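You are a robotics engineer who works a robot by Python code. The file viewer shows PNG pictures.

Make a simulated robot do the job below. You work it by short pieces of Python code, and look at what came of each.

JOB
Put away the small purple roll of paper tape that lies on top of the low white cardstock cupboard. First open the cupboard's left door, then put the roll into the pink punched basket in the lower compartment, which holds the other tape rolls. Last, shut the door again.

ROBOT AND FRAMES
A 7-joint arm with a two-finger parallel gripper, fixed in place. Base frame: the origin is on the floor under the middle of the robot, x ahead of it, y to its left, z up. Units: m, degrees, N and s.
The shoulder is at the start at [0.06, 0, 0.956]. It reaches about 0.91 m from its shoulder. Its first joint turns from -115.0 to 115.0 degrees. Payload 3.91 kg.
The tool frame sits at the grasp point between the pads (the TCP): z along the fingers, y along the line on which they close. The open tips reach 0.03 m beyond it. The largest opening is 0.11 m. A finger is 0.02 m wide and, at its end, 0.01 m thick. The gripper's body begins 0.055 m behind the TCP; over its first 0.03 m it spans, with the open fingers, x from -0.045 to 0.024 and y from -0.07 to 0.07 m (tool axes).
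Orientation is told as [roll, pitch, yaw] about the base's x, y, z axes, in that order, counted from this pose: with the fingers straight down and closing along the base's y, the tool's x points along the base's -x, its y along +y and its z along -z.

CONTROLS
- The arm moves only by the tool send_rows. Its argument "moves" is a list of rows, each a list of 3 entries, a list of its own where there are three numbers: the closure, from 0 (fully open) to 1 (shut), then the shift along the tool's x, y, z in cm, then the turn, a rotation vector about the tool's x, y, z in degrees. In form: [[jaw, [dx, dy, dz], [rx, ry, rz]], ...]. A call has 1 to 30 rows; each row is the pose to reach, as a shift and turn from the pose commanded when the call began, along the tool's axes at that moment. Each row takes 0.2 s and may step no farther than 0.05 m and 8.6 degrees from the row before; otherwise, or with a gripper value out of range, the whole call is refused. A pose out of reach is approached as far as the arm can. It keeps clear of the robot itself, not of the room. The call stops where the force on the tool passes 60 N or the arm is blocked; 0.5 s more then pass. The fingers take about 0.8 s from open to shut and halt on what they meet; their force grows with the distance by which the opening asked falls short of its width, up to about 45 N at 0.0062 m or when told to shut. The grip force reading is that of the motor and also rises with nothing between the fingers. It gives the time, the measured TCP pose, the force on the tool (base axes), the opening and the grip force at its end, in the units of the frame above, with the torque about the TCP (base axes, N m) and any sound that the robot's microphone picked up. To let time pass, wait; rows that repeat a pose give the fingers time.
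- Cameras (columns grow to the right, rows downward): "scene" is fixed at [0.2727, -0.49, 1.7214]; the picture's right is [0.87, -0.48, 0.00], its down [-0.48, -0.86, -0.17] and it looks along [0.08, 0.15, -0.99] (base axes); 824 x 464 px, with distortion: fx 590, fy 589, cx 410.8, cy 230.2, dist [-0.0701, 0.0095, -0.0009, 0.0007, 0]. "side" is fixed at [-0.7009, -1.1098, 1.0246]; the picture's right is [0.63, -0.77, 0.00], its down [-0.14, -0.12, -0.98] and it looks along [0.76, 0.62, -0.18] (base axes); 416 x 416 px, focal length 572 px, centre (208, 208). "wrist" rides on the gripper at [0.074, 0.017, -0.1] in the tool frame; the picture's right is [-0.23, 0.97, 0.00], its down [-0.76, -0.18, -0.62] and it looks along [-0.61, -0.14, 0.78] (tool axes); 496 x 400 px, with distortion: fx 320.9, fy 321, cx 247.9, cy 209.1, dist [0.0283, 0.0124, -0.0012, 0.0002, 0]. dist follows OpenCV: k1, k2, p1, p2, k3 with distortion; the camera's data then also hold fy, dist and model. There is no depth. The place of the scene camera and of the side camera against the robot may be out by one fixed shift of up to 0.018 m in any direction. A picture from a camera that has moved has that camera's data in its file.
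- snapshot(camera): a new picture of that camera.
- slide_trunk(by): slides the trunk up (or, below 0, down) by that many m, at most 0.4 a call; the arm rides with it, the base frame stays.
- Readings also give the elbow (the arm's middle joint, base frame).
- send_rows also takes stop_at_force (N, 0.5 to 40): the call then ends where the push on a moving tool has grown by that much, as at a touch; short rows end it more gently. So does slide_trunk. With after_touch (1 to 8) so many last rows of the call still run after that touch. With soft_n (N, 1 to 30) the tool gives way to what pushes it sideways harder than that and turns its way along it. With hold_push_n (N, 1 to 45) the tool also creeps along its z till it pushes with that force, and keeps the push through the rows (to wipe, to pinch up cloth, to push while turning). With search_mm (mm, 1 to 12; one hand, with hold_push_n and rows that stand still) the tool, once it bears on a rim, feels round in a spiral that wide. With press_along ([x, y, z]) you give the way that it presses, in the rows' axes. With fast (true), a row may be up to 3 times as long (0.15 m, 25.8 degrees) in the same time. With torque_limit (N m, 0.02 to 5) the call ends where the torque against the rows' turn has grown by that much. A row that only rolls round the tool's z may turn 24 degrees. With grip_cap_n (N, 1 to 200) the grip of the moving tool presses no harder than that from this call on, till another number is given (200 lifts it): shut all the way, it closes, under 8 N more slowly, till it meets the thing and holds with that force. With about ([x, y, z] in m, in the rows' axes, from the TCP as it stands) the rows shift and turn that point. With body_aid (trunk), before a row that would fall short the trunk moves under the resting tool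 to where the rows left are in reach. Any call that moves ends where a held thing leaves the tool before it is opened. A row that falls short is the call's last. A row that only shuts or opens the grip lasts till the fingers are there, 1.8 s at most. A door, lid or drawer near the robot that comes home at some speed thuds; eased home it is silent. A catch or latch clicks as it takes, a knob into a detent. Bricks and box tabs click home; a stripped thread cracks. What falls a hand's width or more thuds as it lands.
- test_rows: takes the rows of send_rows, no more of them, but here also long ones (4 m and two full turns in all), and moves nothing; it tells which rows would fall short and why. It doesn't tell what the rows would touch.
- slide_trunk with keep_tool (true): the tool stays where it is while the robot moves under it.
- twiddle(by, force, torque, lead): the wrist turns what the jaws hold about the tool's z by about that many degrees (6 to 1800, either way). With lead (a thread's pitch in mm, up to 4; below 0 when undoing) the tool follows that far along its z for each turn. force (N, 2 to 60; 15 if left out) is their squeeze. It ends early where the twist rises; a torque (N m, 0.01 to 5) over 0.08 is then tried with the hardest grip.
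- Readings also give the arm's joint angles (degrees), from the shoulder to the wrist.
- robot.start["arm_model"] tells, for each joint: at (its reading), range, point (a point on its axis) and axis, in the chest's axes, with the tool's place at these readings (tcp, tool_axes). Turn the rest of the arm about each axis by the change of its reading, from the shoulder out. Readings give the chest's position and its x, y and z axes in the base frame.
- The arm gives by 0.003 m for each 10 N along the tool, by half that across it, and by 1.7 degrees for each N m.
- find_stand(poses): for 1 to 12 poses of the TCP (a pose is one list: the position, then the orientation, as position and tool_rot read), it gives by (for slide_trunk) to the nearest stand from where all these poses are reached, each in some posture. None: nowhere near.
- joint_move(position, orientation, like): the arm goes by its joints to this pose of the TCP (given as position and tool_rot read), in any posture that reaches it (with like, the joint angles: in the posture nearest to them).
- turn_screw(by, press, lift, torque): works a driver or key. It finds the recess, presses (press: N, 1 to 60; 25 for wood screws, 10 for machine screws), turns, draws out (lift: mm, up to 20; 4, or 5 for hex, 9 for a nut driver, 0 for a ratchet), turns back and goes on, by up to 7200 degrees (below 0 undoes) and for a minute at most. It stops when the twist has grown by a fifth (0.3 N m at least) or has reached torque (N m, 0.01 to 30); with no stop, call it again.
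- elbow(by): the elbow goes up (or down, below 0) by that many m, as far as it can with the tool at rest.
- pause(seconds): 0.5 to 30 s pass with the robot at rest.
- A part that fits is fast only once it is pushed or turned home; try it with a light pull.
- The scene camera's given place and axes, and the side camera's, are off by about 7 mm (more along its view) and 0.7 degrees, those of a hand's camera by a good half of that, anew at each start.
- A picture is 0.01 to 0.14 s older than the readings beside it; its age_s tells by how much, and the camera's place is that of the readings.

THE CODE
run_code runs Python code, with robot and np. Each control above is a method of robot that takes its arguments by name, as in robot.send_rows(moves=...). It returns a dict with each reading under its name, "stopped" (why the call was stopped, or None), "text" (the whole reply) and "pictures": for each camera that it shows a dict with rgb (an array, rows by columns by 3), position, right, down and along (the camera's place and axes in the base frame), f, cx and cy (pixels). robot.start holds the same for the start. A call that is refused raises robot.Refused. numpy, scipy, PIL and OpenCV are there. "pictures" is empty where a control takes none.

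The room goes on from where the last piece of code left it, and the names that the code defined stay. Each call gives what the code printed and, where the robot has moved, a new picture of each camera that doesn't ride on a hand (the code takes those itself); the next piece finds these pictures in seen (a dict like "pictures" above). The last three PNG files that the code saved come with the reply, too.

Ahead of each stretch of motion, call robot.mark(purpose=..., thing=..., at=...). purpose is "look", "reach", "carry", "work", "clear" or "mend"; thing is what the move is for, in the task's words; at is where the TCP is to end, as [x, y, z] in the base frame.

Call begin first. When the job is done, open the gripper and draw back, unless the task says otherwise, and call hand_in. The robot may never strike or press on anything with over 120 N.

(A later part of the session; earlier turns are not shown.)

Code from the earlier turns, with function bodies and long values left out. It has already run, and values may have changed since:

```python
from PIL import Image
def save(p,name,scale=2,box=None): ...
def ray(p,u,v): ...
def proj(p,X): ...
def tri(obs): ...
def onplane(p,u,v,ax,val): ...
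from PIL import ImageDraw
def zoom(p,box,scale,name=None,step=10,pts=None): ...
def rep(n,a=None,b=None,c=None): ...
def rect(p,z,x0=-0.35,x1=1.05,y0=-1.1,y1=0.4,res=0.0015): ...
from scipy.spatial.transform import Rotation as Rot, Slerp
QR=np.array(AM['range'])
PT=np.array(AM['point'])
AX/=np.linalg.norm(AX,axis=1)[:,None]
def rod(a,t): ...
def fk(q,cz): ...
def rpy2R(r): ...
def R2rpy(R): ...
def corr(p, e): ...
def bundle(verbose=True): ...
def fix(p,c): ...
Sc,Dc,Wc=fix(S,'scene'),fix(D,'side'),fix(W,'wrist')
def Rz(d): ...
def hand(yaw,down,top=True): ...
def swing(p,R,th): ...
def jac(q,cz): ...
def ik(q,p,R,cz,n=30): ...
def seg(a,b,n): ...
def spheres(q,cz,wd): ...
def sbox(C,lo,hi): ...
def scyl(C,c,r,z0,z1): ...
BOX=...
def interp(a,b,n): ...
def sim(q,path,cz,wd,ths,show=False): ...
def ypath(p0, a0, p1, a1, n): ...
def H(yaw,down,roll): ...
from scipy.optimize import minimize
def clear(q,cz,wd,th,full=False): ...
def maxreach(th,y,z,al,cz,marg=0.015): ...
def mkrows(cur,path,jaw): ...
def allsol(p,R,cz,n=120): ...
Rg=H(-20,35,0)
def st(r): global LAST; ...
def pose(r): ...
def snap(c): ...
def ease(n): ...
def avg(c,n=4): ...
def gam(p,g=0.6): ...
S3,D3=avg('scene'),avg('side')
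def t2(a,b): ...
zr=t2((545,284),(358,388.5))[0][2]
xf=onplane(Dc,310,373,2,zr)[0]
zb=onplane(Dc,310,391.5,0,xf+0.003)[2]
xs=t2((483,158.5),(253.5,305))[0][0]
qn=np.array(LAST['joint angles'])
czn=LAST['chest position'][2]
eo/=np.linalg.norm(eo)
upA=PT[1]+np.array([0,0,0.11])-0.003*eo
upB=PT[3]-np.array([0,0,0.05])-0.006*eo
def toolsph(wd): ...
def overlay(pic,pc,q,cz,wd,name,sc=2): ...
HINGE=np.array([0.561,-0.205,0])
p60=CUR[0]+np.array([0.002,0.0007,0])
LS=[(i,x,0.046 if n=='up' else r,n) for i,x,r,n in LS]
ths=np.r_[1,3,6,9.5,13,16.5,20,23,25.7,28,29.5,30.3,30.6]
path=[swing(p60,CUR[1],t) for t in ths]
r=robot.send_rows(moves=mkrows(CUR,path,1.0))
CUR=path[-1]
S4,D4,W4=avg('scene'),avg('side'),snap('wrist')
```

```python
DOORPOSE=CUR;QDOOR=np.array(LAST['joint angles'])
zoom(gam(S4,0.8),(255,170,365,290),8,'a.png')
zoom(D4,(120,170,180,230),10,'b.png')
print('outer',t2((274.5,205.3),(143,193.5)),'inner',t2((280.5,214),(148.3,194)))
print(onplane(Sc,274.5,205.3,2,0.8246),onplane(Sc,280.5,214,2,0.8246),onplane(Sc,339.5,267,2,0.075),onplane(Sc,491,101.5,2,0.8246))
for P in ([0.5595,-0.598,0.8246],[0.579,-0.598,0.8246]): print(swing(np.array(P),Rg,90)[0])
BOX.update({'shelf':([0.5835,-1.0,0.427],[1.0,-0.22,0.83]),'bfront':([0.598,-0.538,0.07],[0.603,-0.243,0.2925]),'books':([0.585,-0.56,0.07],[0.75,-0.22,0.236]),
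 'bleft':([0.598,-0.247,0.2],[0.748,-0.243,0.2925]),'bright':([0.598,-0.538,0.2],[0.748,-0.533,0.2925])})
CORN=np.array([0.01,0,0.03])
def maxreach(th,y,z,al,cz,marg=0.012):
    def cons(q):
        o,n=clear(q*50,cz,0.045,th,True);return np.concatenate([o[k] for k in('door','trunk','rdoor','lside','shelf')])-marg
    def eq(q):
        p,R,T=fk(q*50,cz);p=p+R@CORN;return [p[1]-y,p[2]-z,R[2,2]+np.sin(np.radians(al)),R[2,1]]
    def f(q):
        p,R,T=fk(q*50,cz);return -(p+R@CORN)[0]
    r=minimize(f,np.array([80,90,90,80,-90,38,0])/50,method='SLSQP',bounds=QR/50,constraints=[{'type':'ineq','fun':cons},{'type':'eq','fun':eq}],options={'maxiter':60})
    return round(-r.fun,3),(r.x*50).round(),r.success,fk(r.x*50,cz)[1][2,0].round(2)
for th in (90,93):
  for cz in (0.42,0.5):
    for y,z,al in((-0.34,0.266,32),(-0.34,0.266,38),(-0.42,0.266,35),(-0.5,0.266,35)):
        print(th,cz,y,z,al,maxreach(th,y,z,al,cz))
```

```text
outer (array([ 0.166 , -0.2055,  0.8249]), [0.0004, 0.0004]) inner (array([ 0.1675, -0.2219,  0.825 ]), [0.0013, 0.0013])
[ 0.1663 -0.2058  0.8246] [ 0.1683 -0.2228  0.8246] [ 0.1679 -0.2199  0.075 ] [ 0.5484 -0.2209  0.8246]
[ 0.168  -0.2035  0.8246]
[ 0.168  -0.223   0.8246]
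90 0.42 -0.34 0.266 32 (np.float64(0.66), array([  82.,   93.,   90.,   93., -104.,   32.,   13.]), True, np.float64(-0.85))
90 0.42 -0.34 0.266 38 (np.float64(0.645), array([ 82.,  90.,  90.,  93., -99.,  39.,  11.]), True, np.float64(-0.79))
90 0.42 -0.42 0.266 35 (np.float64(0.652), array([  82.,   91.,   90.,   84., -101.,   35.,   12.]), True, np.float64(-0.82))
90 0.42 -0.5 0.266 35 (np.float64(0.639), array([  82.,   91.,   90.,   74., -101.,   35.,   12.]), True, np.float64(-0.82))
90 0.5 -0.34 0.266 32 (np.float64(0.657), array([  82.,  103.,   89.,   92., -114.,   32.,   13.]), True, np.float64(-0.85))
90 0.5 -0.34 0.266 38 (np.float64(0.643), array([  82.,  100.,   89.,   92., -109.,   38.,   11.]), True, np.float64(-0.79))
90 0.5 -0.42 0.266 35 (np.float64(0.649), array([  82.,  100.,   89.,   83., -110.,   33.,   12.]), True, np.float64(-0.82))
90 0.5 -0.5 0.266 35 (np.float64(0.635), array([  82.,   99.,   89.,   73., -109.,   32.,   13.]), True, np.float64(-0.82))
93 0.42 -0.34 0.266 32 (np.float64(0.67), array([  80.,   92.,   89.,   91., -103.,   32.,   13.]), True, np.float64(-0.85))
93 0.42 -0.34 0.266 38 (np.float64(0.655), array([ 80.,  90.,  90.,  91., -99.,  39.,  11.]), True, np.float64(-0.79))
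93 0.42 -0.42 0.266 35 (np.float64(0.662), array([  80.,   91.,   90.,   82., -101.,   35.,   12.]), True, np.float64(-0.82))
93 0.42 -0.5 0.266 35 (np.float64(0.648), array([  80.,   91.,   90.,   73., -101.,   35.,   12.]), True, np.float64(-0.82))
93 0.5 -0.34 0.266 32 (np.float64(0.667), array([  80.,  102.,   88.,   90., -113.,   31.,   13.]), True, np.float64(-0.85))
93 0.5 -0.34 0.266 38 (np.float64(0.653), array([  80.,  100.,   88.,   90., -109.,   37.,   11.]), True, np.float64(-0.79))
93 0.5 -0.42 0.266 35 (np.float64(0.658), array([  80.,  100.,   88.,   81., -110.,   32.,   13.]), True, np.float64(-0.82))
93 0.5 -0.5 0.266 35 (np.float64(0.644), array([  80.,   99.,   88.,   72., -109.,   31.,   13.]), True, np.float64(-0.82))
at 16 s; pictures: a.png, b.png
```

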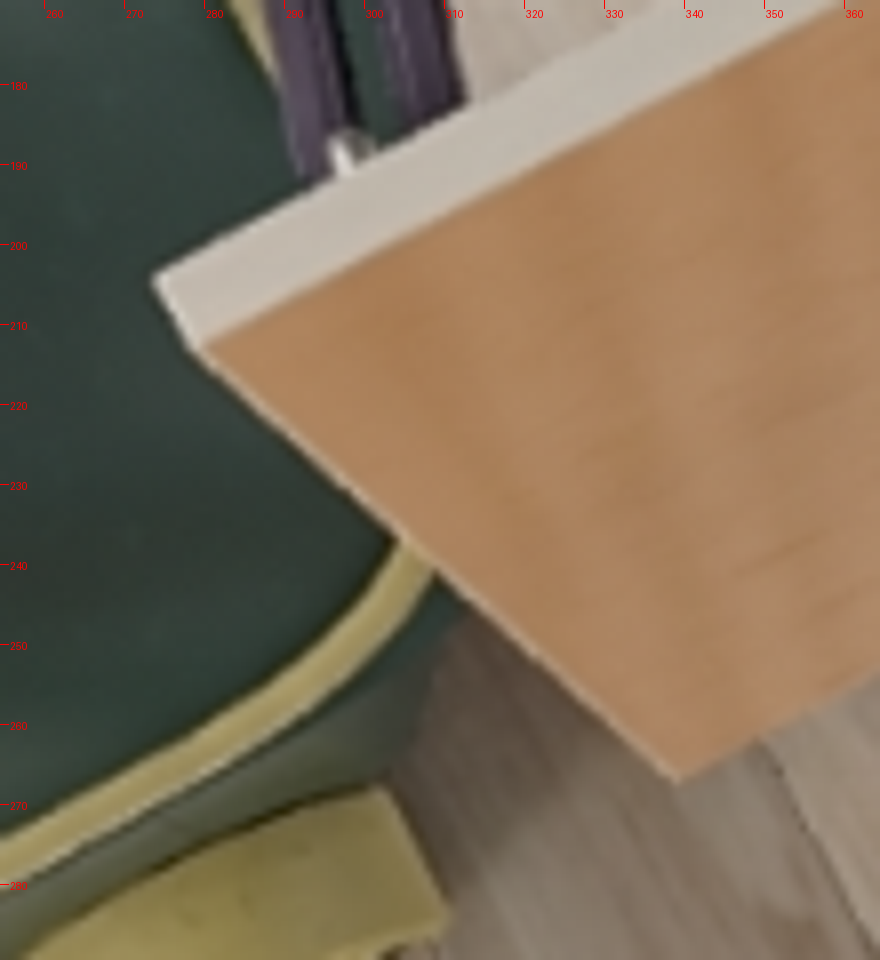

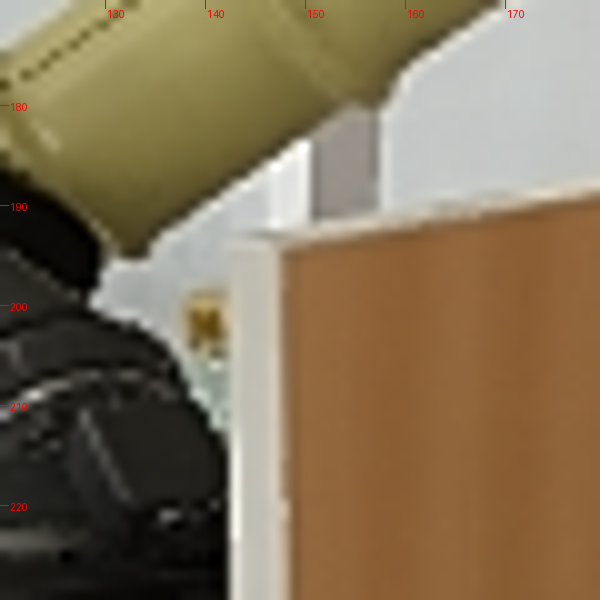

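```python
from scipy.interpolate import PchipInterpolator
def clear(q,cz,wd,th,full=False):
    C,r,n=spheres(q,cz,wd);o={}
    Cd=(C-HINGE)@Rz(-th)+HINGE
    o['door']=sbox(Cd,[0.5595,-0.6005,0.07],[0.578,-0.2025,0.825])-r
    o['handle']=sbox(Cd,[0.521,-0.563,0.592],[0.5595,-0.552,0.742])-r+np.where(n=='fin',1,0)
    for k,(lo,hi) in BOX.items(): o[k]=sbox(C,lo,hi)-r
    m=np.where(np.isin(n,['sh']),1,0)
    o['trunk']=np.minimum(scyl(C,[0.04,0],0.16,cz-0.17,cz-0.11),sbox(C,[-0.22,-0.12,0],[0.0,0.12,cz-0.11]))-r+m
    o['base']=np.minimum(sbox(C,[-0.2,-0.19,0],[0.22,0.19,0.28]),sbox(C,[-0.05,-0.26,0],[0.15,0.26,0.2]))-r
    if full: return o,n
    return {k:(round(float(v.min()),3),str(n[v.argmin()])) for k,v in o.items()}
def flow(wps,step=0.035,deg=6.5,ramp=4,rampend=None):
    # wps: rows of x,y,z,yaw,down,roll,jaw -> smooth rows that speed up and slow down
    Wp=np.array(wps,float);rampend=rampend or ramp
    def dist(a,b): return max(np.linalg.norm(a[:3]-b[:3])/step,np.degrees(Rot.from_matrix(H(*a[3:6]).T@H(*b[3:6])).magnitude())/deg,1e-6)
    u=np.r_[0,np.cumsum([dist(a,b) for a,b in zip(Wp[:-1],Wp[1:])])]
    f=PchipInterpolator(u,Wp);uu=np.linspace(0,u[-1],200);X=f(uu)
    sarc=np.r_[0,np.cumsum([dist(a,b) for a,b in zip(X[:-1],X[1:])])]
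    n=2
    while True:
        i=np.arange(n);v=np.minimum(1,np.minimum((i+.7)/ramp,(n-i-.3)/rampend))
        if v.sum()>=sarc[-1]: break
        n+=1
    Y=f(np.interp(np.cumsum(v)/v.sum()*sarc[-1],sarc,uu))
    return [(y[:3],H(*y[3:6])) for y in Y],[float(np.clip(y[6],0,1)) for y in Y]
print('table outline',[onplane(Sc,u/2,v/2,2,0.93)[:2] for u,v in((447,232),(420,300),(385,350),(290,420),(150,500))])
ROLL=np.array([0.587,-0.5066,0.852])
Rp=H(-15,38,0);pp=ROLL+[0,0,0.0025]-Rp@CORN
pre2=pp-0.05*Rp[:,2]+[0,0,0.025]
pd_=CUR[0];zb_=CUR[1][:,2]
wps=[[*pd_,-110.6,35,0,0.7],[*(pd_-0.035*zb_),-110.6,35,0,0.7],[0.285,-0.115,0.80,-104,35,0,0.65],[0.37,-0.15,0.895,-82,36,0,0.55],[0.47,-0.29,0.95,-42,37,0,0.42],[*pre2,-15,38,0,0.40]]
path,jaw=flow(wps,step=0.042,deg=7.5,ramp=3);print(len(path))
print(sim(QDOOR,path,1.055,0.05,90,True))
path=[CUR]+path;jaw=[0.7]+jaw
print(robot.test_rows(moves=mkrows(CUR,path,jaw))['text'])
```

```text
table outline [array([ 0.171 , -0.0857]), array([ 0.1324, -0.1222]), array([ 0.095 , -0.1432]), array([ 0.0144, -0.156 ]), array([-0.0974, -0.1592])]
21
[ 0.214 -0.147  0.685] [ 34.  93.  28. 138.  76. -95.  42.] 0.0002 {'door': (0.019, 'fin'), 'handle': (0.039, 'body')}
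[ 0.22  -0.129  0.698] [ 32.  92.  31. 138.  80. -96.  43.] 0.0 {'door': (0.036, 'fin')}
[ 0.237 -0.121  0.728] [ 32.  88.  36. 140.  84. -96.  41.] 0.0 {'door': (0.045, 'fin')}
[ 0.258 -0.117  0.761] [ 31.  83.  40. 142.  88. -97.  38.] 0.0 {'trunk': (0.043, 'body')}
[ 0.281 -0.115  0.794] [ 31.  77.  44. 143.  91. -98.  32.] 0.0 {'trunk': (0.041, 'body')}
[ 0.305 -0.118  0.826] [ 32.  71.  47. 143.  92. -99.  25.] 0.0 {}
[ 0.329 -0.127  0.855] [ 34.  65.  50. 144.  90. -99.  16.] 0.0 {'door': (0.049, 'fin')}
[ 0.354 -0.14   0.881] [ 38.  60.  52. 145.  85. -98.   6.] 0.0001 {}
[ 0.376 -0.154  0.899] [ 42.  56.  54. 145.  79. -96.  -3.] 0.0 {}
[ 0.396 -0.172  0.914] [ 47.  53.  54. 145.  71. -92. -12.] 0.0 {}
[ 0.414 -0.194  0.926] [ 52.  49.  55. 145.  63. -87. -21.] 0.0 {}
[ 0.431 -0.218  0.937] [ 59.  47.  55. 144.  55. -79. -30.] 0.0 {}
[ 0.448 -0.246  0.945] [ 66.  45.  55. 142.  47. -70. -37.] 0.0 {}
[ 0.464 -0.278  0.95 ] [ 72.  45.  55. 138.  39. -59. -44.] 0.0 {}
[ 0.48  -0.313  0.95 ] [ 77.  46.  54. 132.  32. -48. -51.] 0.0001 {}
[ 0.494 -0.351  0.949] [ 81.  48.  53. 125.  27. -37. -56.] 0.0001 {}
[ 0.507 -0.388  0.948] [ 83.  51.  51. 116.  23. -26. -61.] 0.0 {}
[ 0.517 -0.427  0.945] [ 83.  53.  49. 108.  20. -15. -64.] 0.0 {}
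[ 0.526 -0.461  0.941] [ 83.  56.  47.  99.  18.  -5. -67.] 0.0 {}
[ 0.53  -0.483  0.938] [ 82.  58.  46.  93.  17.   0. -68.] 0.0 {}
[ 0.532 -0.492  0.937] [ 82.  59.  46.  90.  16.   3. -69.] 0.0 {}
(array([ 81.8763783 ,  59.30223129,  45.73332714,  90.11991179,
        16.37079461,   2.76144966, -68.7309594 ]), np.float64(0.0002), 535, 2, {'door': (0.019, 'fin'), 'handle': (0.039, 'body'), 'pinkbox': (0.058, 'fin'), 'trunk': (0.041, 'body')})
every row is in reach
at 16 s; pictures: scene, side
```

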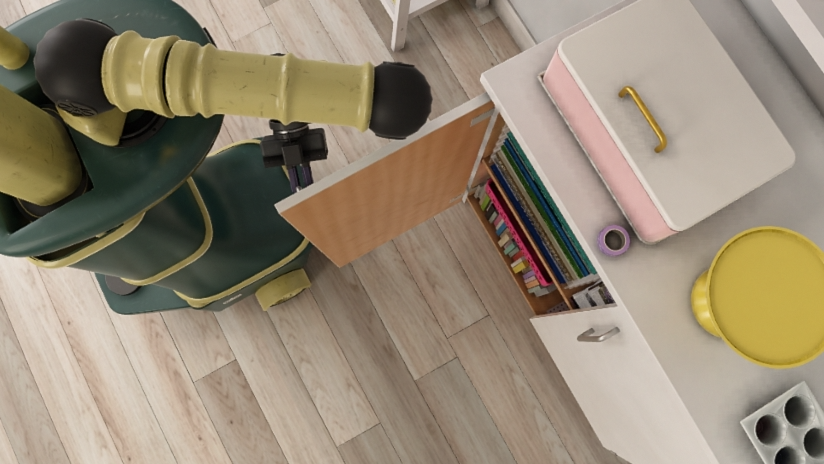

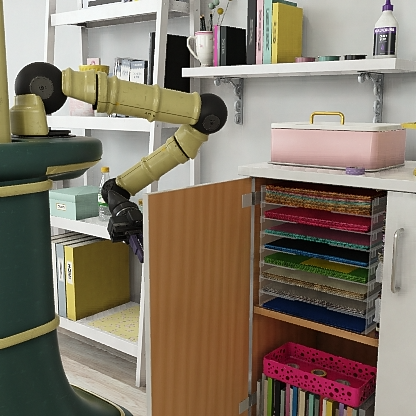

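```python
def go(path,jaw,**k):
    global CUR
    r=robot.send_rows(moves=mkrows(CUR,path,jaw),**k);st(r)
    CUR=path[-1] if r['stopped'] is None else pose(r)
    print('   aim',path[-1][0].round(4),R2rpy(path[-1][1]).round(1))
    return r
pb=pd_-0.035*zb_
robot.mark(purpose='clear',thing="cupboard's left door handle",at=pb.tolist())
r=go([CUR,CUR]+[(pd_+(pb-pd_)*t,CUR[1]) for t in (0.25,0.7,1)],0.72)
if r['stopped'] is None:
    wps=[[*pb,-110.6,35,0,0.72],[0.30,-0.112,0.80,-104,35,0,0.65],[0.39,-0.15,0.895,-82,36,0,0.55],[0.48,-0.29,0.95,-42,37,0,0.42],[*pre2,-15,38,0,0.40]]
    path,jaw=flow(wps,step=0.042,deg=7.5,ramp=3)
    robot.mark(purpose='reach',thing="purple roll of paper tape",at=pp.tolist())
    r=go(path,jaw)
    W5=avg('wrist',2);S5=avg('scene',2);D5=avg('side',2)
    a=np.linspace(0,2*np.pi,13)[:-1]
    ring=lambda c,r_,z:np.stack([c[0]+r_*np.cos(a),c[1]+r_*np.sin(a),np.full(12,z)],1)
    zoom(W5,(0,0,496,400),2,'a.png',step=20,pts=proj(fix(W5,'wrist'),ring(ROLL,0.0215,0.867)))
```

```text
{'stopped': None, 'time_s': 17.2, 'position': [0.2226, -0.1265, 0.7004], 'tool_rot': [-0.1, -55.0, -110.6], 'wrist_force': [-0.4, -0.7, -0.3], 'torque': [0.0, 0.01, 0.01], 'width': 0.0307, 'finger_force': 0.1, 'joint angles': [31.9, 91.8, 31.6, 138.6, 80.3, -95.2, 43.4], 'elbow': [0.3979, -0.188, 1.0119], "joints allow a turn about the tool's z of": [130.0, -220.0], 'trunk travel left (down, up)': [-0.641, 0.349], 'chest position': [0.0, 0.0006, 1.0545]}
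   aim [ 0.222  -0.1277  0.7007] [   0.   -55.  -110.6]
{'stopped': None, 'time_s': 21.7, 'position': [0.5319, -0.4907, 0.9363], 'tool_rot': [0.0, -51.9, -14.8], 'wrist_force': [0.2, -0.4, -1.2], 'torque': [0.0, -0.03, 0.0], 'width': 0.0644, 'finger_force': 0.0, 'joint angles': [82.2, 59.6, 46.3, 90.2, 8.2, 2.7, -61.1], 'elbow': [0.1357, -0.3402, 1.2288], "joints allow a turn about the tool's z of": [300.0, -190.0], 'trunk travel left (down, up)': [-0.641, 0.349], 'chest position': [-0.0001, 0.0004, 1.0545]}
   aim [ 0.5321 -0.4919  0.9366] [ -0. -52. -15.]
at 22 s; pictures: scene, side, a.png
```

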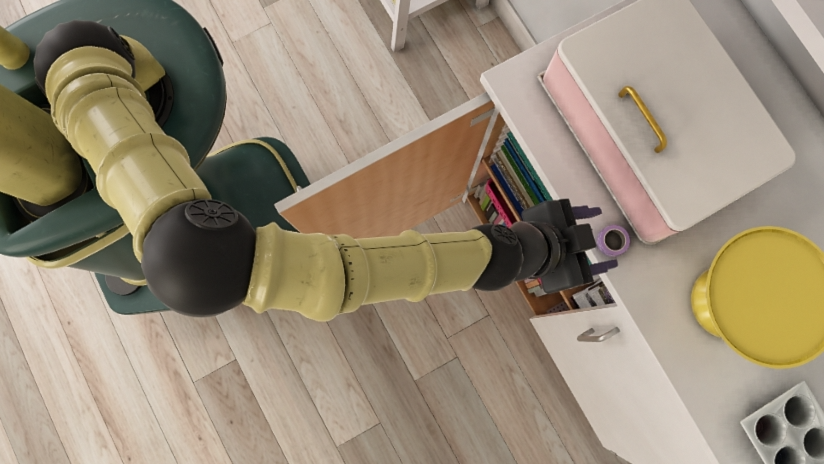

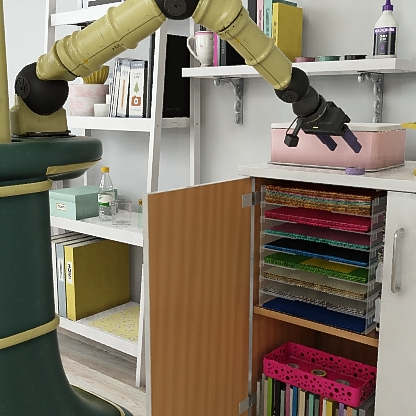

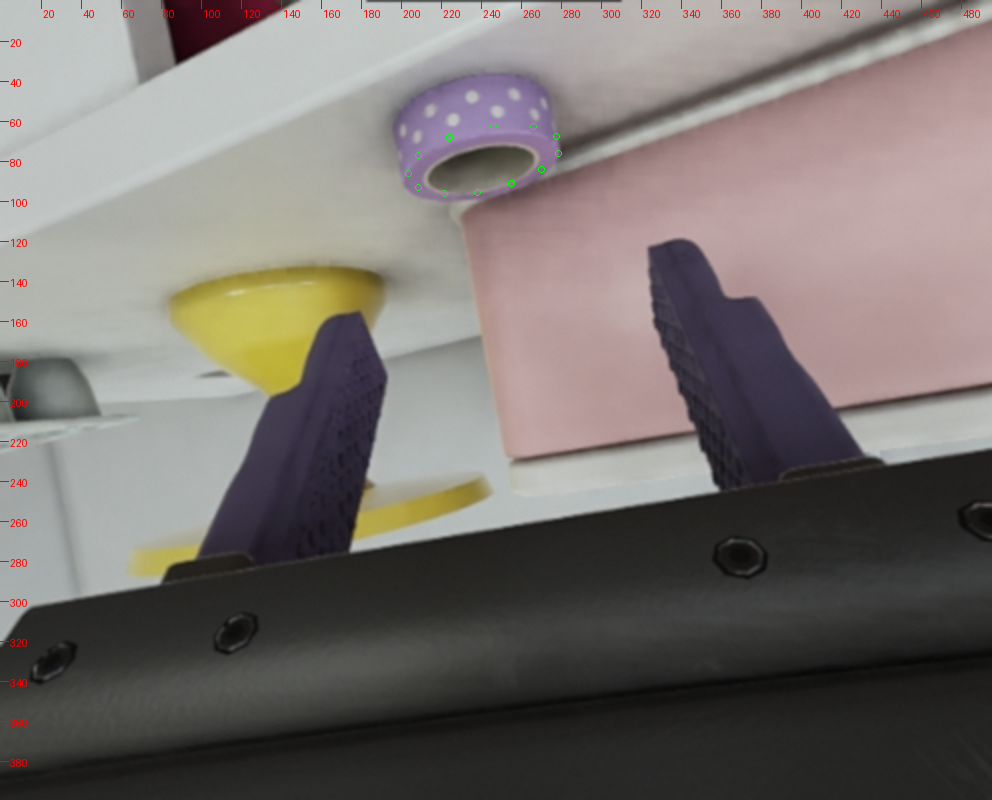

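```python
pc_,Rc_=pose(LAST);wd=LAST['width']
tp=pc_+np.array([[sx*0.01,sy*wd/2,0.03] for sx in(-1,1) for sy in(-1,1)])@Rc_.T
W5c=fix(W5,'wrist')
zoom(W5,(170,20,350,200),6,'a.png',pts=np.r_[proj(W5c,tp),proj(W5c,ring(ROLL,0.0215,0.867)),proj(W5c,ring(ROLL,0.0215,0.852))])
zoom(gam(S5,0.8),(570,195,650,285),11,'b.png',pts=np.r_[proj(Sc,tp),proj(Sc,ring(ROLL,0.0215,0.867))])
zoom(gam(D5,0.8),(305,115,385,185),12,'c.png',pts=np.r_[proj(Dc,tp),proj(Dc,ring(ROLL,0.0215,0.867)),proj(Dc,ring(ROLL,0.0215,0.852))])
print(proj(Sc,tp).round(1),proj(Dc,tp).round(1),proj(W5c,tp).round(1))
print(tri([(Sc,614.5,239),(W5c,240.3,84.5)]))
```

```text
[[616.5 258.6]
 [602.6 213.8]
 [604.3 262.2]
 [590.9 218.2]] [[358.7 144.7]
 [337.6 143.1]
 [354.9 151.7]
 [333.8 149.9]] [[193.8 192.8]
 [325.3 166.6]
 [179.1 158. ]
 [321.5 127.1]]
(array([ 0.5859, -0.5069,  0.8691]), [0.0004, 0.0004])
at 22 s; pictures: a.png, b.png, c.png
```

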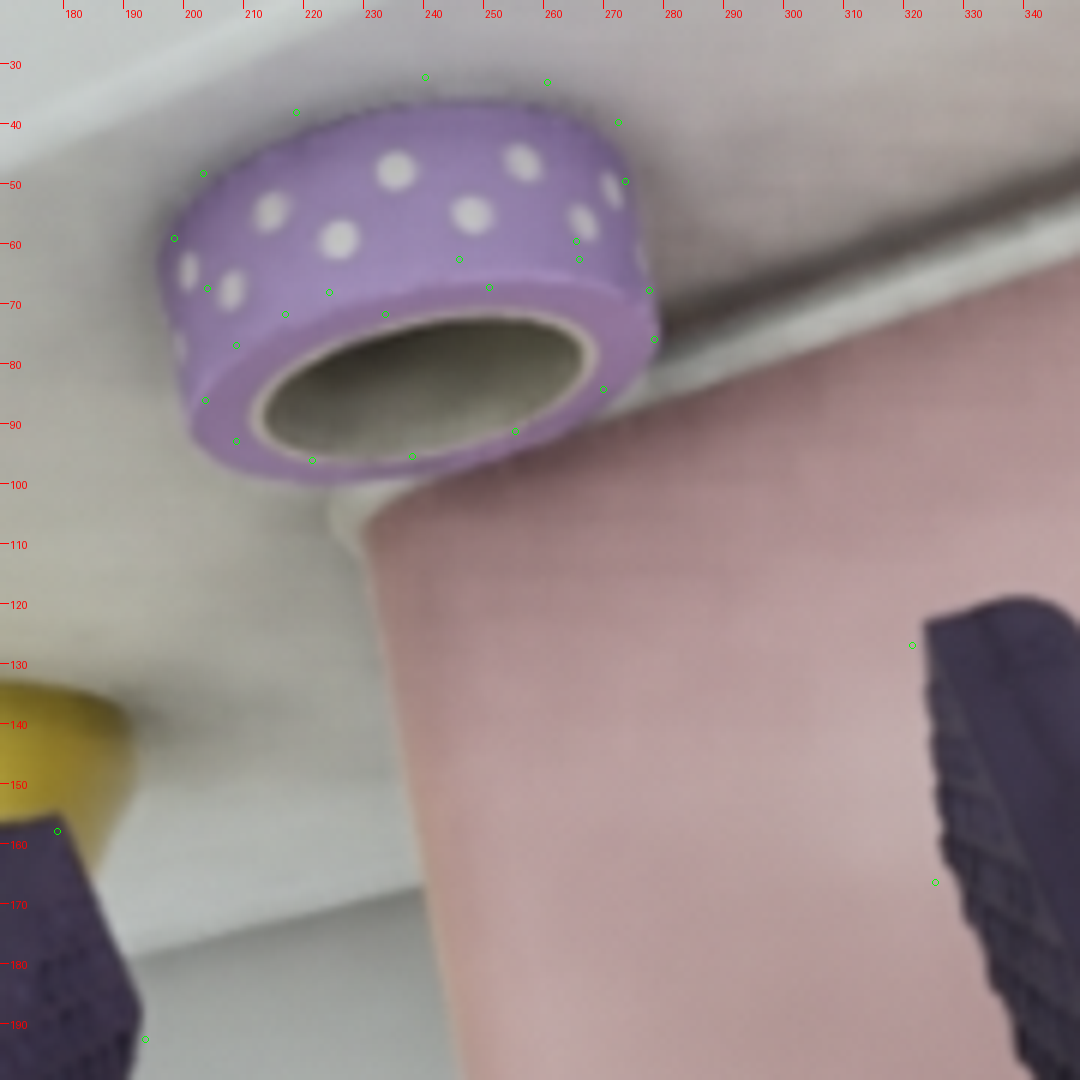

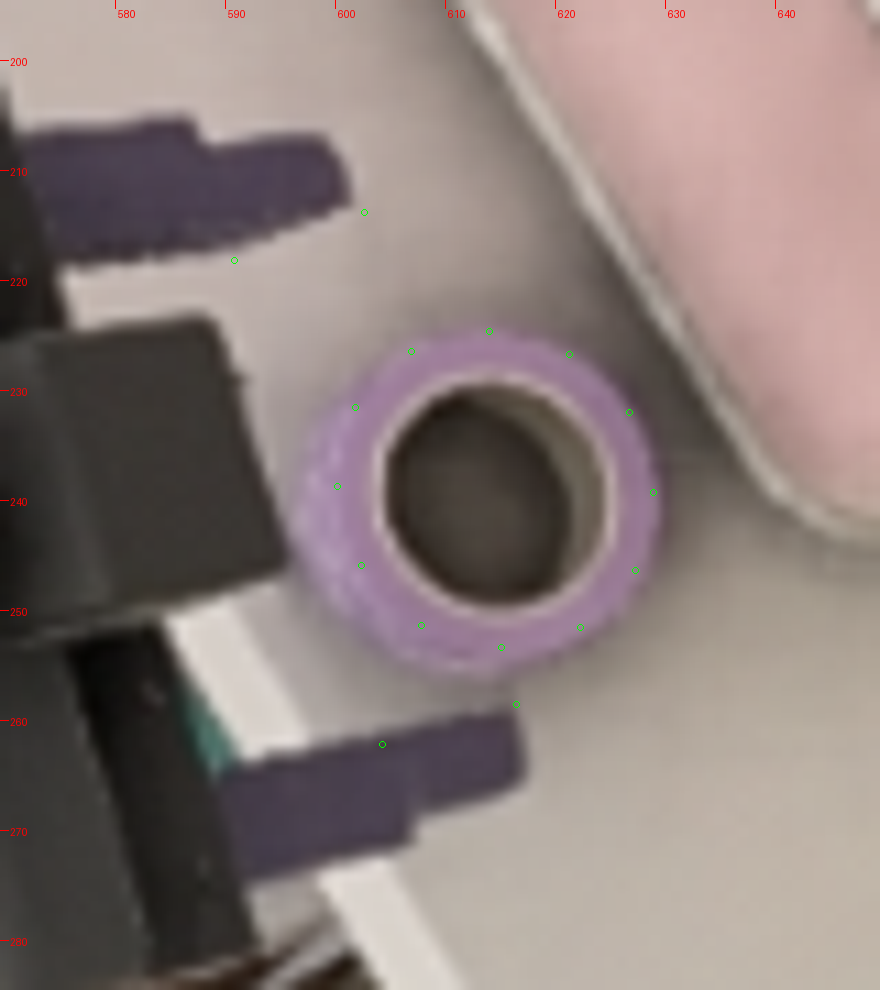

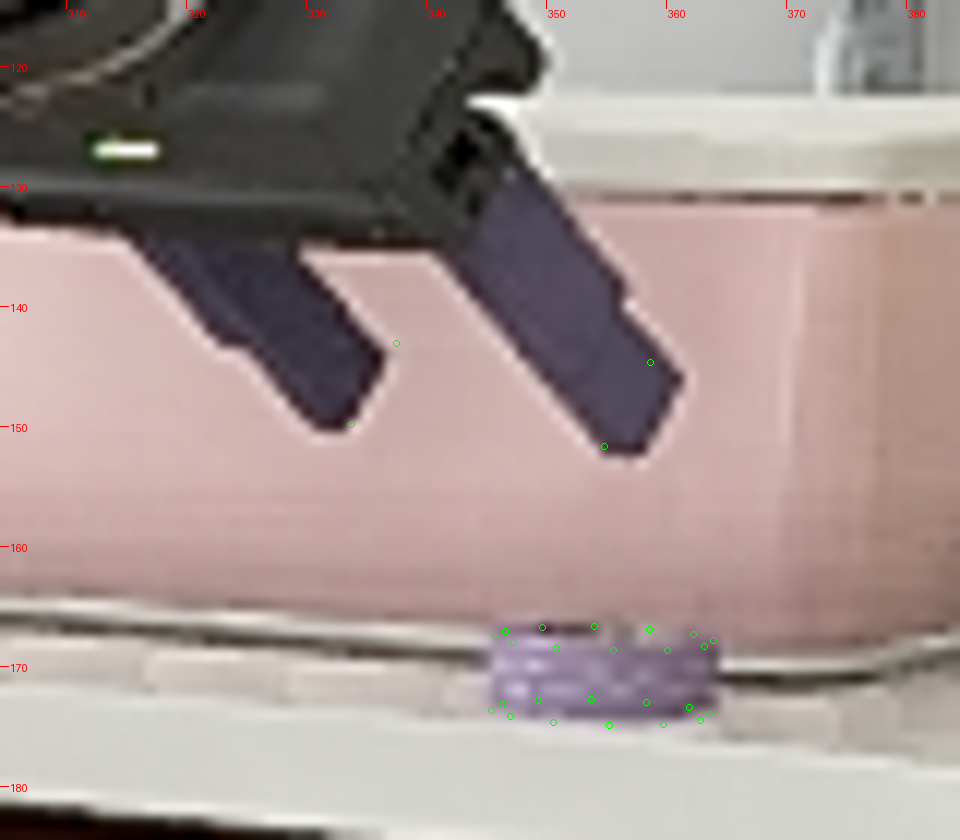

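```python
ROLL=np.array([0.5872,-0.507,0.855])
pp=ROLL+[0,0,0.002]-Rp@CORN
path=[(pre2+(pp-pre2)*t,Rp) for t in ease(7)]+[(pp,Rp)]*2
r=go(path,[0.40]*8+[1.0],grip_cap_n=16)
W6=avg('wrist',2);S6=avg('scene',2);D6=avg('side',2)
zoom(W6,(0,0,496,400),2,'a.png',step=20)
zoom(gam(S6,0.8),(570,195,650,285),9,'b.png')
zoom(gam(D6,0.8),(305,125,385,195),10,'c.png')
```

```text
{'stopped': None, 'time_s': 25.2, 'position': [0.5704, -0.5029, 0.8825], 'tool_rot': [0.0, -52.2, -15.0], 'wrist_force': [-0.1, -0.3, 2.5], 'mean force': [-0.27, 0.16, 1.08], 'torque': [0.01, -0.04, 0.03], 'width': 0.0438, 'finger_force': 12.7, 'joint angles': [76.4, 67.9, 43.9, 80.8, 6.6, 2.5, -61.6], 'elbow': [0.1715, -0.3526, 1.1805], "joints allow a turn about the tool's z of": [300.0, -190.0], 'trunk travel left (down, up)': [-0.641, 0.349], 'chest position': [-0.0001, 0.0005, 1.0545]}
   aim [ 0.5703 -0.5025  0.8833] [ -0. -52. -15.]
at 25 s; pictures: scene, side, a.png, b.png, c.png
```

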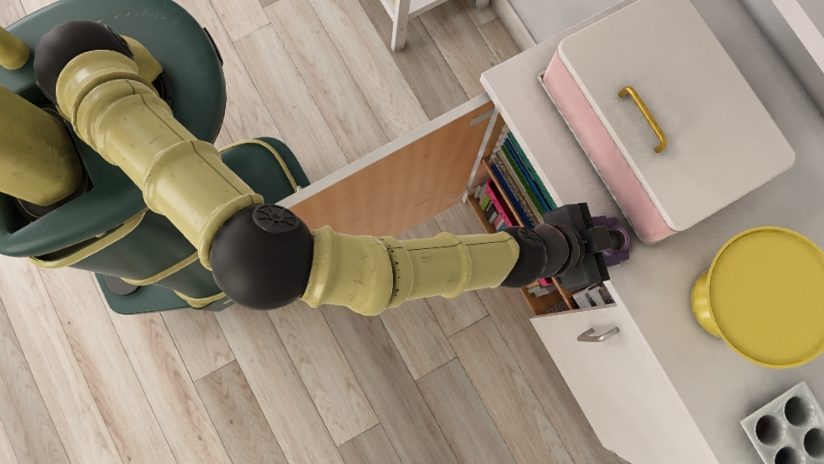

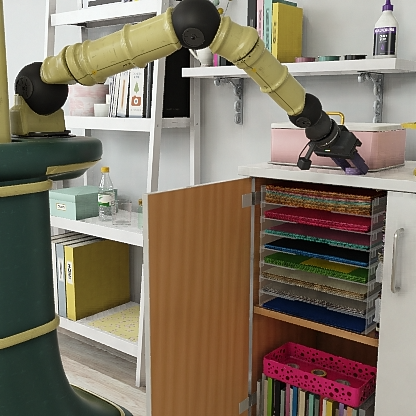

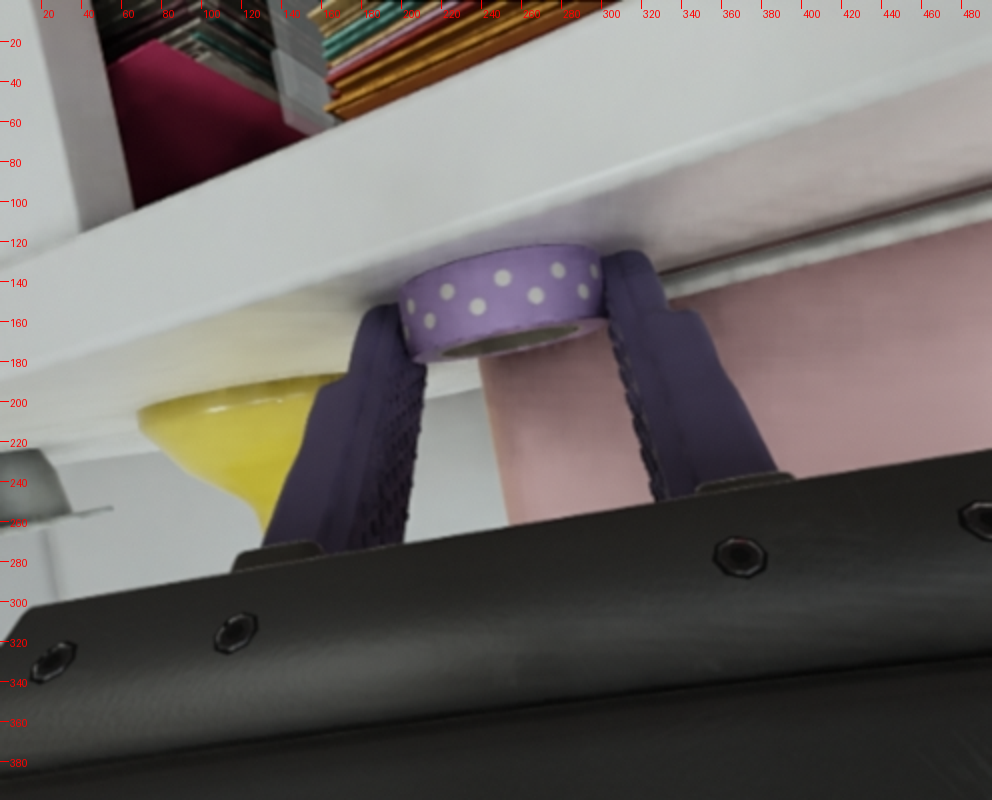

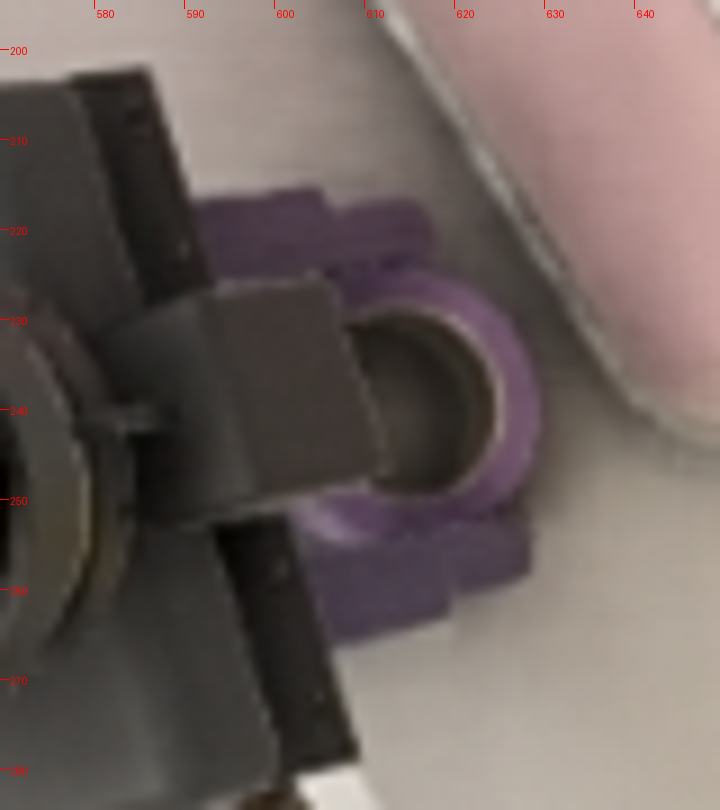

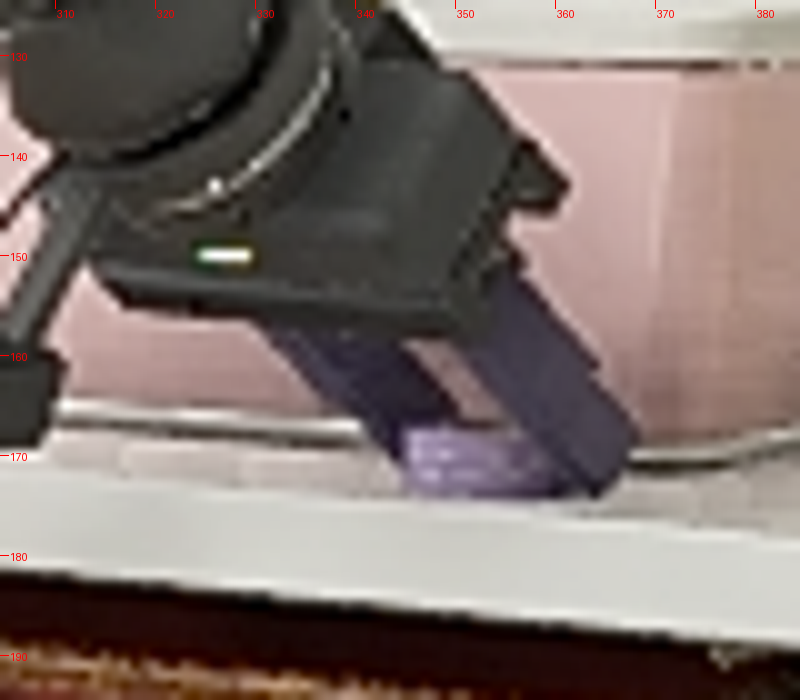

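```python
Rb=H(0,38,0);off=Rb@CORN;CZL=0.50
def inpath(xr,yr,zc,y0=None):
    y0=yr if y0 is None else y0
    cw=[[0.50,y0,0.385],[0.565,yr,0.316],[xr-0.011,yr,0.304],[xr-0.002,yr,0.292],[xr,yr,zc]]
    return flow([[*(np.array(c)-off),0,38,0,1] for c in cw],step=0.014,ramp=2,rampend=5)[0]
path=inpath(0.639,-0.34,0.269,-0.37)
qf,e=ik([82,100,89,92,-109,38,11],*path[-1],CZL);print(qf.round(1),e)
pA=np.array([0.50,-0.37,0.385])-off
qA=sim(qf,path[::-1]+[(pA,Rb)],CZL,0.044,90)[0];print('qA',qA.round(1))
print(sim(qA,path,CZL,0.044,90,True))
czn=LAST['chest position'][2]
for cz in np.linspace(czn,CZL,12): print(round(cz,2),{k:v for k,v in clear(qA,cz,0.044,90).items() if v[0]<0.08})
pAh=pA+[0,0,czn-CZL];print(pAh)
pl=pp+[-0.012,0.004,0.04]
ql_=sim(np.array(LAST['joint angles']),interp((pp,Rp),(pl,Rp),4),czn,0.044,90)[0];print(ql_.round())
for t in np.linspace(0,1,9):
    q=ql_+(qA-ql_)*t;p,R,_=fk(q,czn);print((p+R@CORN).round(3),R2rpy(R).round(),{k:v for k,v in clear(q,czn,0.044,90).items() if v[0]<0.08})
print('rows only')
pth,_=flow([[*pp,-15,38,0,1],[*pl,-15,38,0,1],[*pAh,0,38,0,1]],step=0.025)
print(sim(np.array(LAST['joint angles']),pth,czn,0.044,90))
print(robot.find_stand(poses=[[*pA,*R2rpy(Rb)],[*path[-1][0],*R2rpy(Rb)]])['text'])
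```

```text
[  82.2  100.5   89.    95.  -116.5   39.8   20.4] 9.152544033311681e-06
qA [102.8  90.   96.3 112.8 -98.8  44.8  14.3]
[ 0.484 -0.368  0.407] [ 103.   90.   96.  113. -100.   45.   15.] 0.0 {}
[ 0.489 -0.363  0.398] [ 102.   91.   95.  113. -102.   44.   16.] 0.0 {}
[ 0.496 -0.358  0.387] [ 101.   92.   94.  113. -104.   44.   18.] 0.0 {}
[ 0.503 -0.353  0.377] [ 100.   93.   93.  113. -107.   44.   20.] 0.0 {}
[ 0.512 -0.348  0.367] [  98.   94.   92.  113. -109.   44.   21.] 0.0 {}
[ 0.521 -0.344  0.358] [  97.   95.   92.  112. -111.   44.   22.] 0.0 {}
[ 0.532 -0.342  0.35 ] [  95.   96.   91.  111. -113.   44.   23.] 0.0 {'trunk': (0.048, 'up')}
[ 0.545 -0.34   0.343] [  94.   96.   91.  109. -114.   43.   23.] 0.0 {'bfront': (0.043, 'fin'), 'trunk': (0.046, 'up')}
[ 0.558 -0.34   0.34 ] [  92.   97.   91.  107. -114.   43.   23.] 0.0 {'shelf': (0.047, 'body'), 'bfront': (0.031, 'fin'), 'trunk': (0.045, 'up')}
[ 0.571 -0.34   0.338] [  90.   97.   91.  105. -114.   43.   23.] 0.0 {'door': (0.044, 'up'), 'shelf': (0.035, 'body'), 'bfront': (0.022, 'fin'), 'trunk': (0.045, 'up')}
[ 0.585 -0.34   0.336] [  88.   97.   91.  103. -114.   42.   22.] 0.0 {'door': (0.035, 'up'), 'shelf': (0.024, 'body'), 'bfront': (0.019, 'fin'), 'trunk': (0.045, 'up')}
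[ 0.599 -0.34   0.334] [  86.   97.   91.  100. -114.   42.   22.] 0.0 {'door': (0.027, 'up'), 'shelf': (0.016, 'body'), 'bfront': (0.02, 'fin'), 'trunk': (0.045, 'up')}
[ 0.612 -0.34   0.33 ] [  84.   97.   91.   98. -114.   42.   21.] 0.0 {'door': (0.019, 'up'), 'shelf': (0.013, 'body'), 'bfront': (0.024, 'fin'), 'trunk': (0.044, 'up')}
[ 0.619 -0.34   0.319] [  83.   98.   90.   96. -114.   41.   21.] 0.0 {'door': (0.014, 'up'), 'shelf': (0.015, 'body'), 'bfront': (0.021, 'fin'), 'trunk': (0.041, 'up')}
[ 0.621 -0.34   0.309] [  82.   99.   89.   96. -115.   40.   21.] 0.0002 {'door': (0.013, 'up'), 'shelf': (0.024, 'body'), 'bfront': (0.014, 'fin'), 'books': (0.049, 'fin'), 'trunk': (0.039, 'up')}
[ 0.621 -0.34   0.302] [  82.  100.   89.   95. -116.   40.   21.] 0.0001 {'door': (0.012, 'up'), 'shelf': (0.03, 'body'), 'bfront': (0.008, 'fin'), 'books': (0.041, 'fin'), 'trunk': (0.037, 'up')}
[ 0.622 -0.34   0.297] [  82.  100.   89.   95. -116.   40.   21.] 0.0 {'door': (0.012, 'up'), 'shelf': (0.035, 'body'), 'bfront': (0.005, 'fin'), 'books': (0.036, 'fin'), 'trunk': (0.035, 'up')}
[ 0.622 -0.34   0.295] [  82.  100.   89.   95. -116.   39.   21.] 0.0 {'door': (0.012, 'up'), 'shelf': (0.037, 'body'), 'bfront': (0.003, 'fin'), 'books': (0.035, 'fin'), 'trunk': (0.035, 'up')}
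(array([  82.22053929,  100.22659024,   88.70643975,   95.0267662 ,
       -116.42728911,   39.47489962,   20.65025573]), np.float64(0.0002), 92, 9, {'door': (0.012, 'up'), 'lside': (0.056, 'body'), 'shelf': (0.013, 'body'), 'bfront': (0.003, 'fin'), 'books': (0.035, 'fin'), 'bleft': (0.053, 'body'), 'trunk': (0.035, 'up')})
1.05 {'trunk': (0.064, 'up')}
1.0 {'top': (0.062, 'fin'), 'trunk': (0.064, 'up')}
0.95 {'top': (0.039, 'fin'), 'shelf': (0.076, 'fin'), 'trunk': (0.064, 'up')}
0.9 {'top': (0.045, 'fin'), 'shelf': (0.073, 'fin'), 'trunk': (0.064, 'up')}
0.85 {'shelf': (0.073, 'fin'), 'trunk': (0.064, 'up')}
0.8 {'shelf': (0.073, 'fin'), 'trunk': (0.064, 'up')}
0.75 {'shelf': (0.073, 'fin'), 'trunk': (0.064, 'up')}
0.7 {'shelf': (0.073, 'fin'), 'trunk': (0.064, 'up')}
0.65 {'shelf': (0.073, 'fin'), 'trunk': (0.064, 'up')}
0.6 {'shelf': (0.073, 'fin'), 'trunk': (0.064, 'up')}
0.55 {'shelf': (0.073, 'fin'), 'trunk': (0.064, 'up')}
0.5 {'shelf': (0.077, 'fin'), 'trunk': (0.064, 'up')}
[ 0.48251629 -0.37        0.96584995]
[ 78.  62.  44.  85.   8.   4. -60.]
[ 0.575 -0.503  0.897] [ -0. -52. -15.] {'top': (0.046, 'fin'), 'pinkbox': (0.032, 'fin'), 'cake': (0.07, 'fin'), 'shelf': (0.068, 'fin')}
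[ 0.576 -0.447  0.877] [ 10. -50. -15.] {'top': (0.024, 'fin'), 'pinkbox': (0.034, 'fin'), 'shelf': (0.047, 'fin')}
[ 0.571 -0.398  0.868] [ 16. -48. -14.] {'top': (0.012, 'fin'), 'pinkbox': (0.042, 'fin'), 'shelf': (0.037, 'fin')}
[ 0.56  -0.36   0.866] [ 20. -47. -11.] {'top': (0.009, 'fin'), 'pinkbox': (0.051, 'fin'), 'shelf': (0.037, 'fin')}
[ 0.547 -0.334  0.87 ] [ 21. -46.  -7.] {'top': (0.013, 'fin'), 'pinkbox': (0.062, 'fin'), 'shelf': (0.046, 'fin')}
[ 0.534 -0.323  0.878] [ 19. -46.  -4.] {'top': (0.024, 'fin'), 'pinkbox': (0.074, 'fin'), 'shelf': (0.061, 'fin')}
[ 0.522 -0.325  0.891] [ 14. -47.  -1.] {'top': (0.042, 'fin'), 'trunk': (0.078, 'up')}
[ 0.512 -0.342  0.911] [  8. -49.   0.] {'top': (0.068, 'fin'), 'trunk': (0.071, 'up')}
[ 0.5  -0.37  0.94] [ -0. -52.   0.] {'trunk': (0.064, 'up')}
rows only
(array([ 94.90408306,  54.20548711,  59.51759518, 112.76045181,
         3.40058864,   1.752146  , -66.08273126]), np.float64(0.0001), 98, 17, {'top': (0.011, 'fin'), 'pinkbox': (0.021, 'fin'), 'shelf': (0.033, 'fin')})
by: -0.5
at 25 s; pictures: scene, side
```

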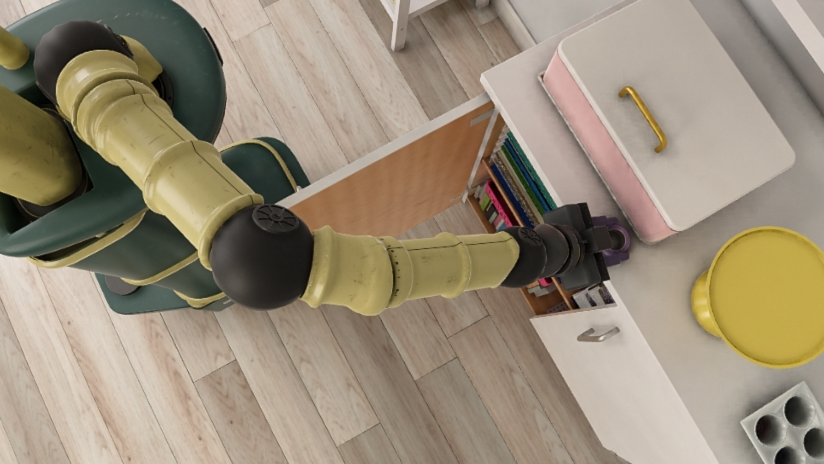

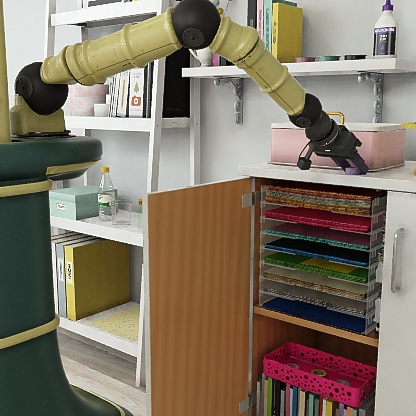

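```python
pA=np.array([0.505,-0.37,0.385])-off
qA,e=ik(qA,pA,Rb,CZL);pAh=pA+[0,0,czn-CZL]
pl=pp+[-0.045,0.015,0.085]
pth,_=flow([[*pp,-15,38,0,1],[*(pp+[-0.006,0.002,0.03]),-15,38,0,1],[*pl,-12,38,0,1]],step=0.025,ramp=3,rampend=2)
ql_=sim(np.array(LAST['joint angles']),pth,czn,0.044,90)[0]
m=min(min(v[0] for v in clear(ql_+(qA-ql_)*t,czn,0.044,90).values()) for t in np.linspace(0,1,20));print(m,qA.round())
if m>0.035:
    robot.mark(purpose='carry',thing="purple roll of paper tape",at=(np.array([0.639,-0.34,0.27])-off).tolist())
    r=go(pth,1.0)
    if r['stopped'] is None and r['width']>0.04:
        st(robot.joint_move(position=pAh.tolist(),orientation=R2rpy(Rb).tolist(),like=qA.tolist()));CUR=(pAh,Rb);print(pAh)
        W7=snap('wrist');S7=snap('scene')
        zoom(W7,(0,0,496,400),2,'a.png',step=20)
        overlay(S7,Sc,np.array(LAST['joint angles']),LAST['chest position'][2],0.044,'b.png')
```

```text
0.04 [102.  90.  96. 112. -99.  45.  14.]
{'stopped': None, 'time_s': 27.1, 'position': [0.5253, -0.4864, 0.9687], 'tool_rot': [-0.1, -52.1, -11.9], 'wrist_force': [0.2, -0.8, -0.2], 'torque': [0.02, 0.01, -0.01], 'width': 0.0437, 'finger_force': 12.6, 'joint angles': [84.4, 56.7, 48.4, 90.4, 6.8, 7.5, -60.5], 'elbow': [0.1195, -0.3328, 1.2455], "joints allow a turn about the tool's z of": [290.0, -180.0], 'trunk travel left (down, up)': [-0.641, 0.349], 'chest position': [-0.0001, 0.0001, 1.0545]}
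   aim [ 0.5253 -0.4875  0.9683] [  0. -52. -12.]
{'stopped': None, 'time_s': 30.9, 'position': [0.4877, -0.371, 0.9662], 'tool_rot': [0.0, -51.8, 0.0], 'wrist_force': [-0.2, 0.7, -0.2], 'torque': [-0.03, 0.04, 0.01], 'width': 0.0437, 'finger_force': 13.6, 'joint angles': [102.4, 86.4, 93.1, 112.0, -97.1, 40.8, 14.8], 'elbow': [0.0131, -0.3863, 1.0817], 'trunk travel left (down, up)': [-0.641, 0.349], 'chest position': [0.0, 0.0004, 1.0545]}
[ 0.48751629 -0.37        0.96584995]
at 31 s; pictures: scene, side, a.png, b.png
```

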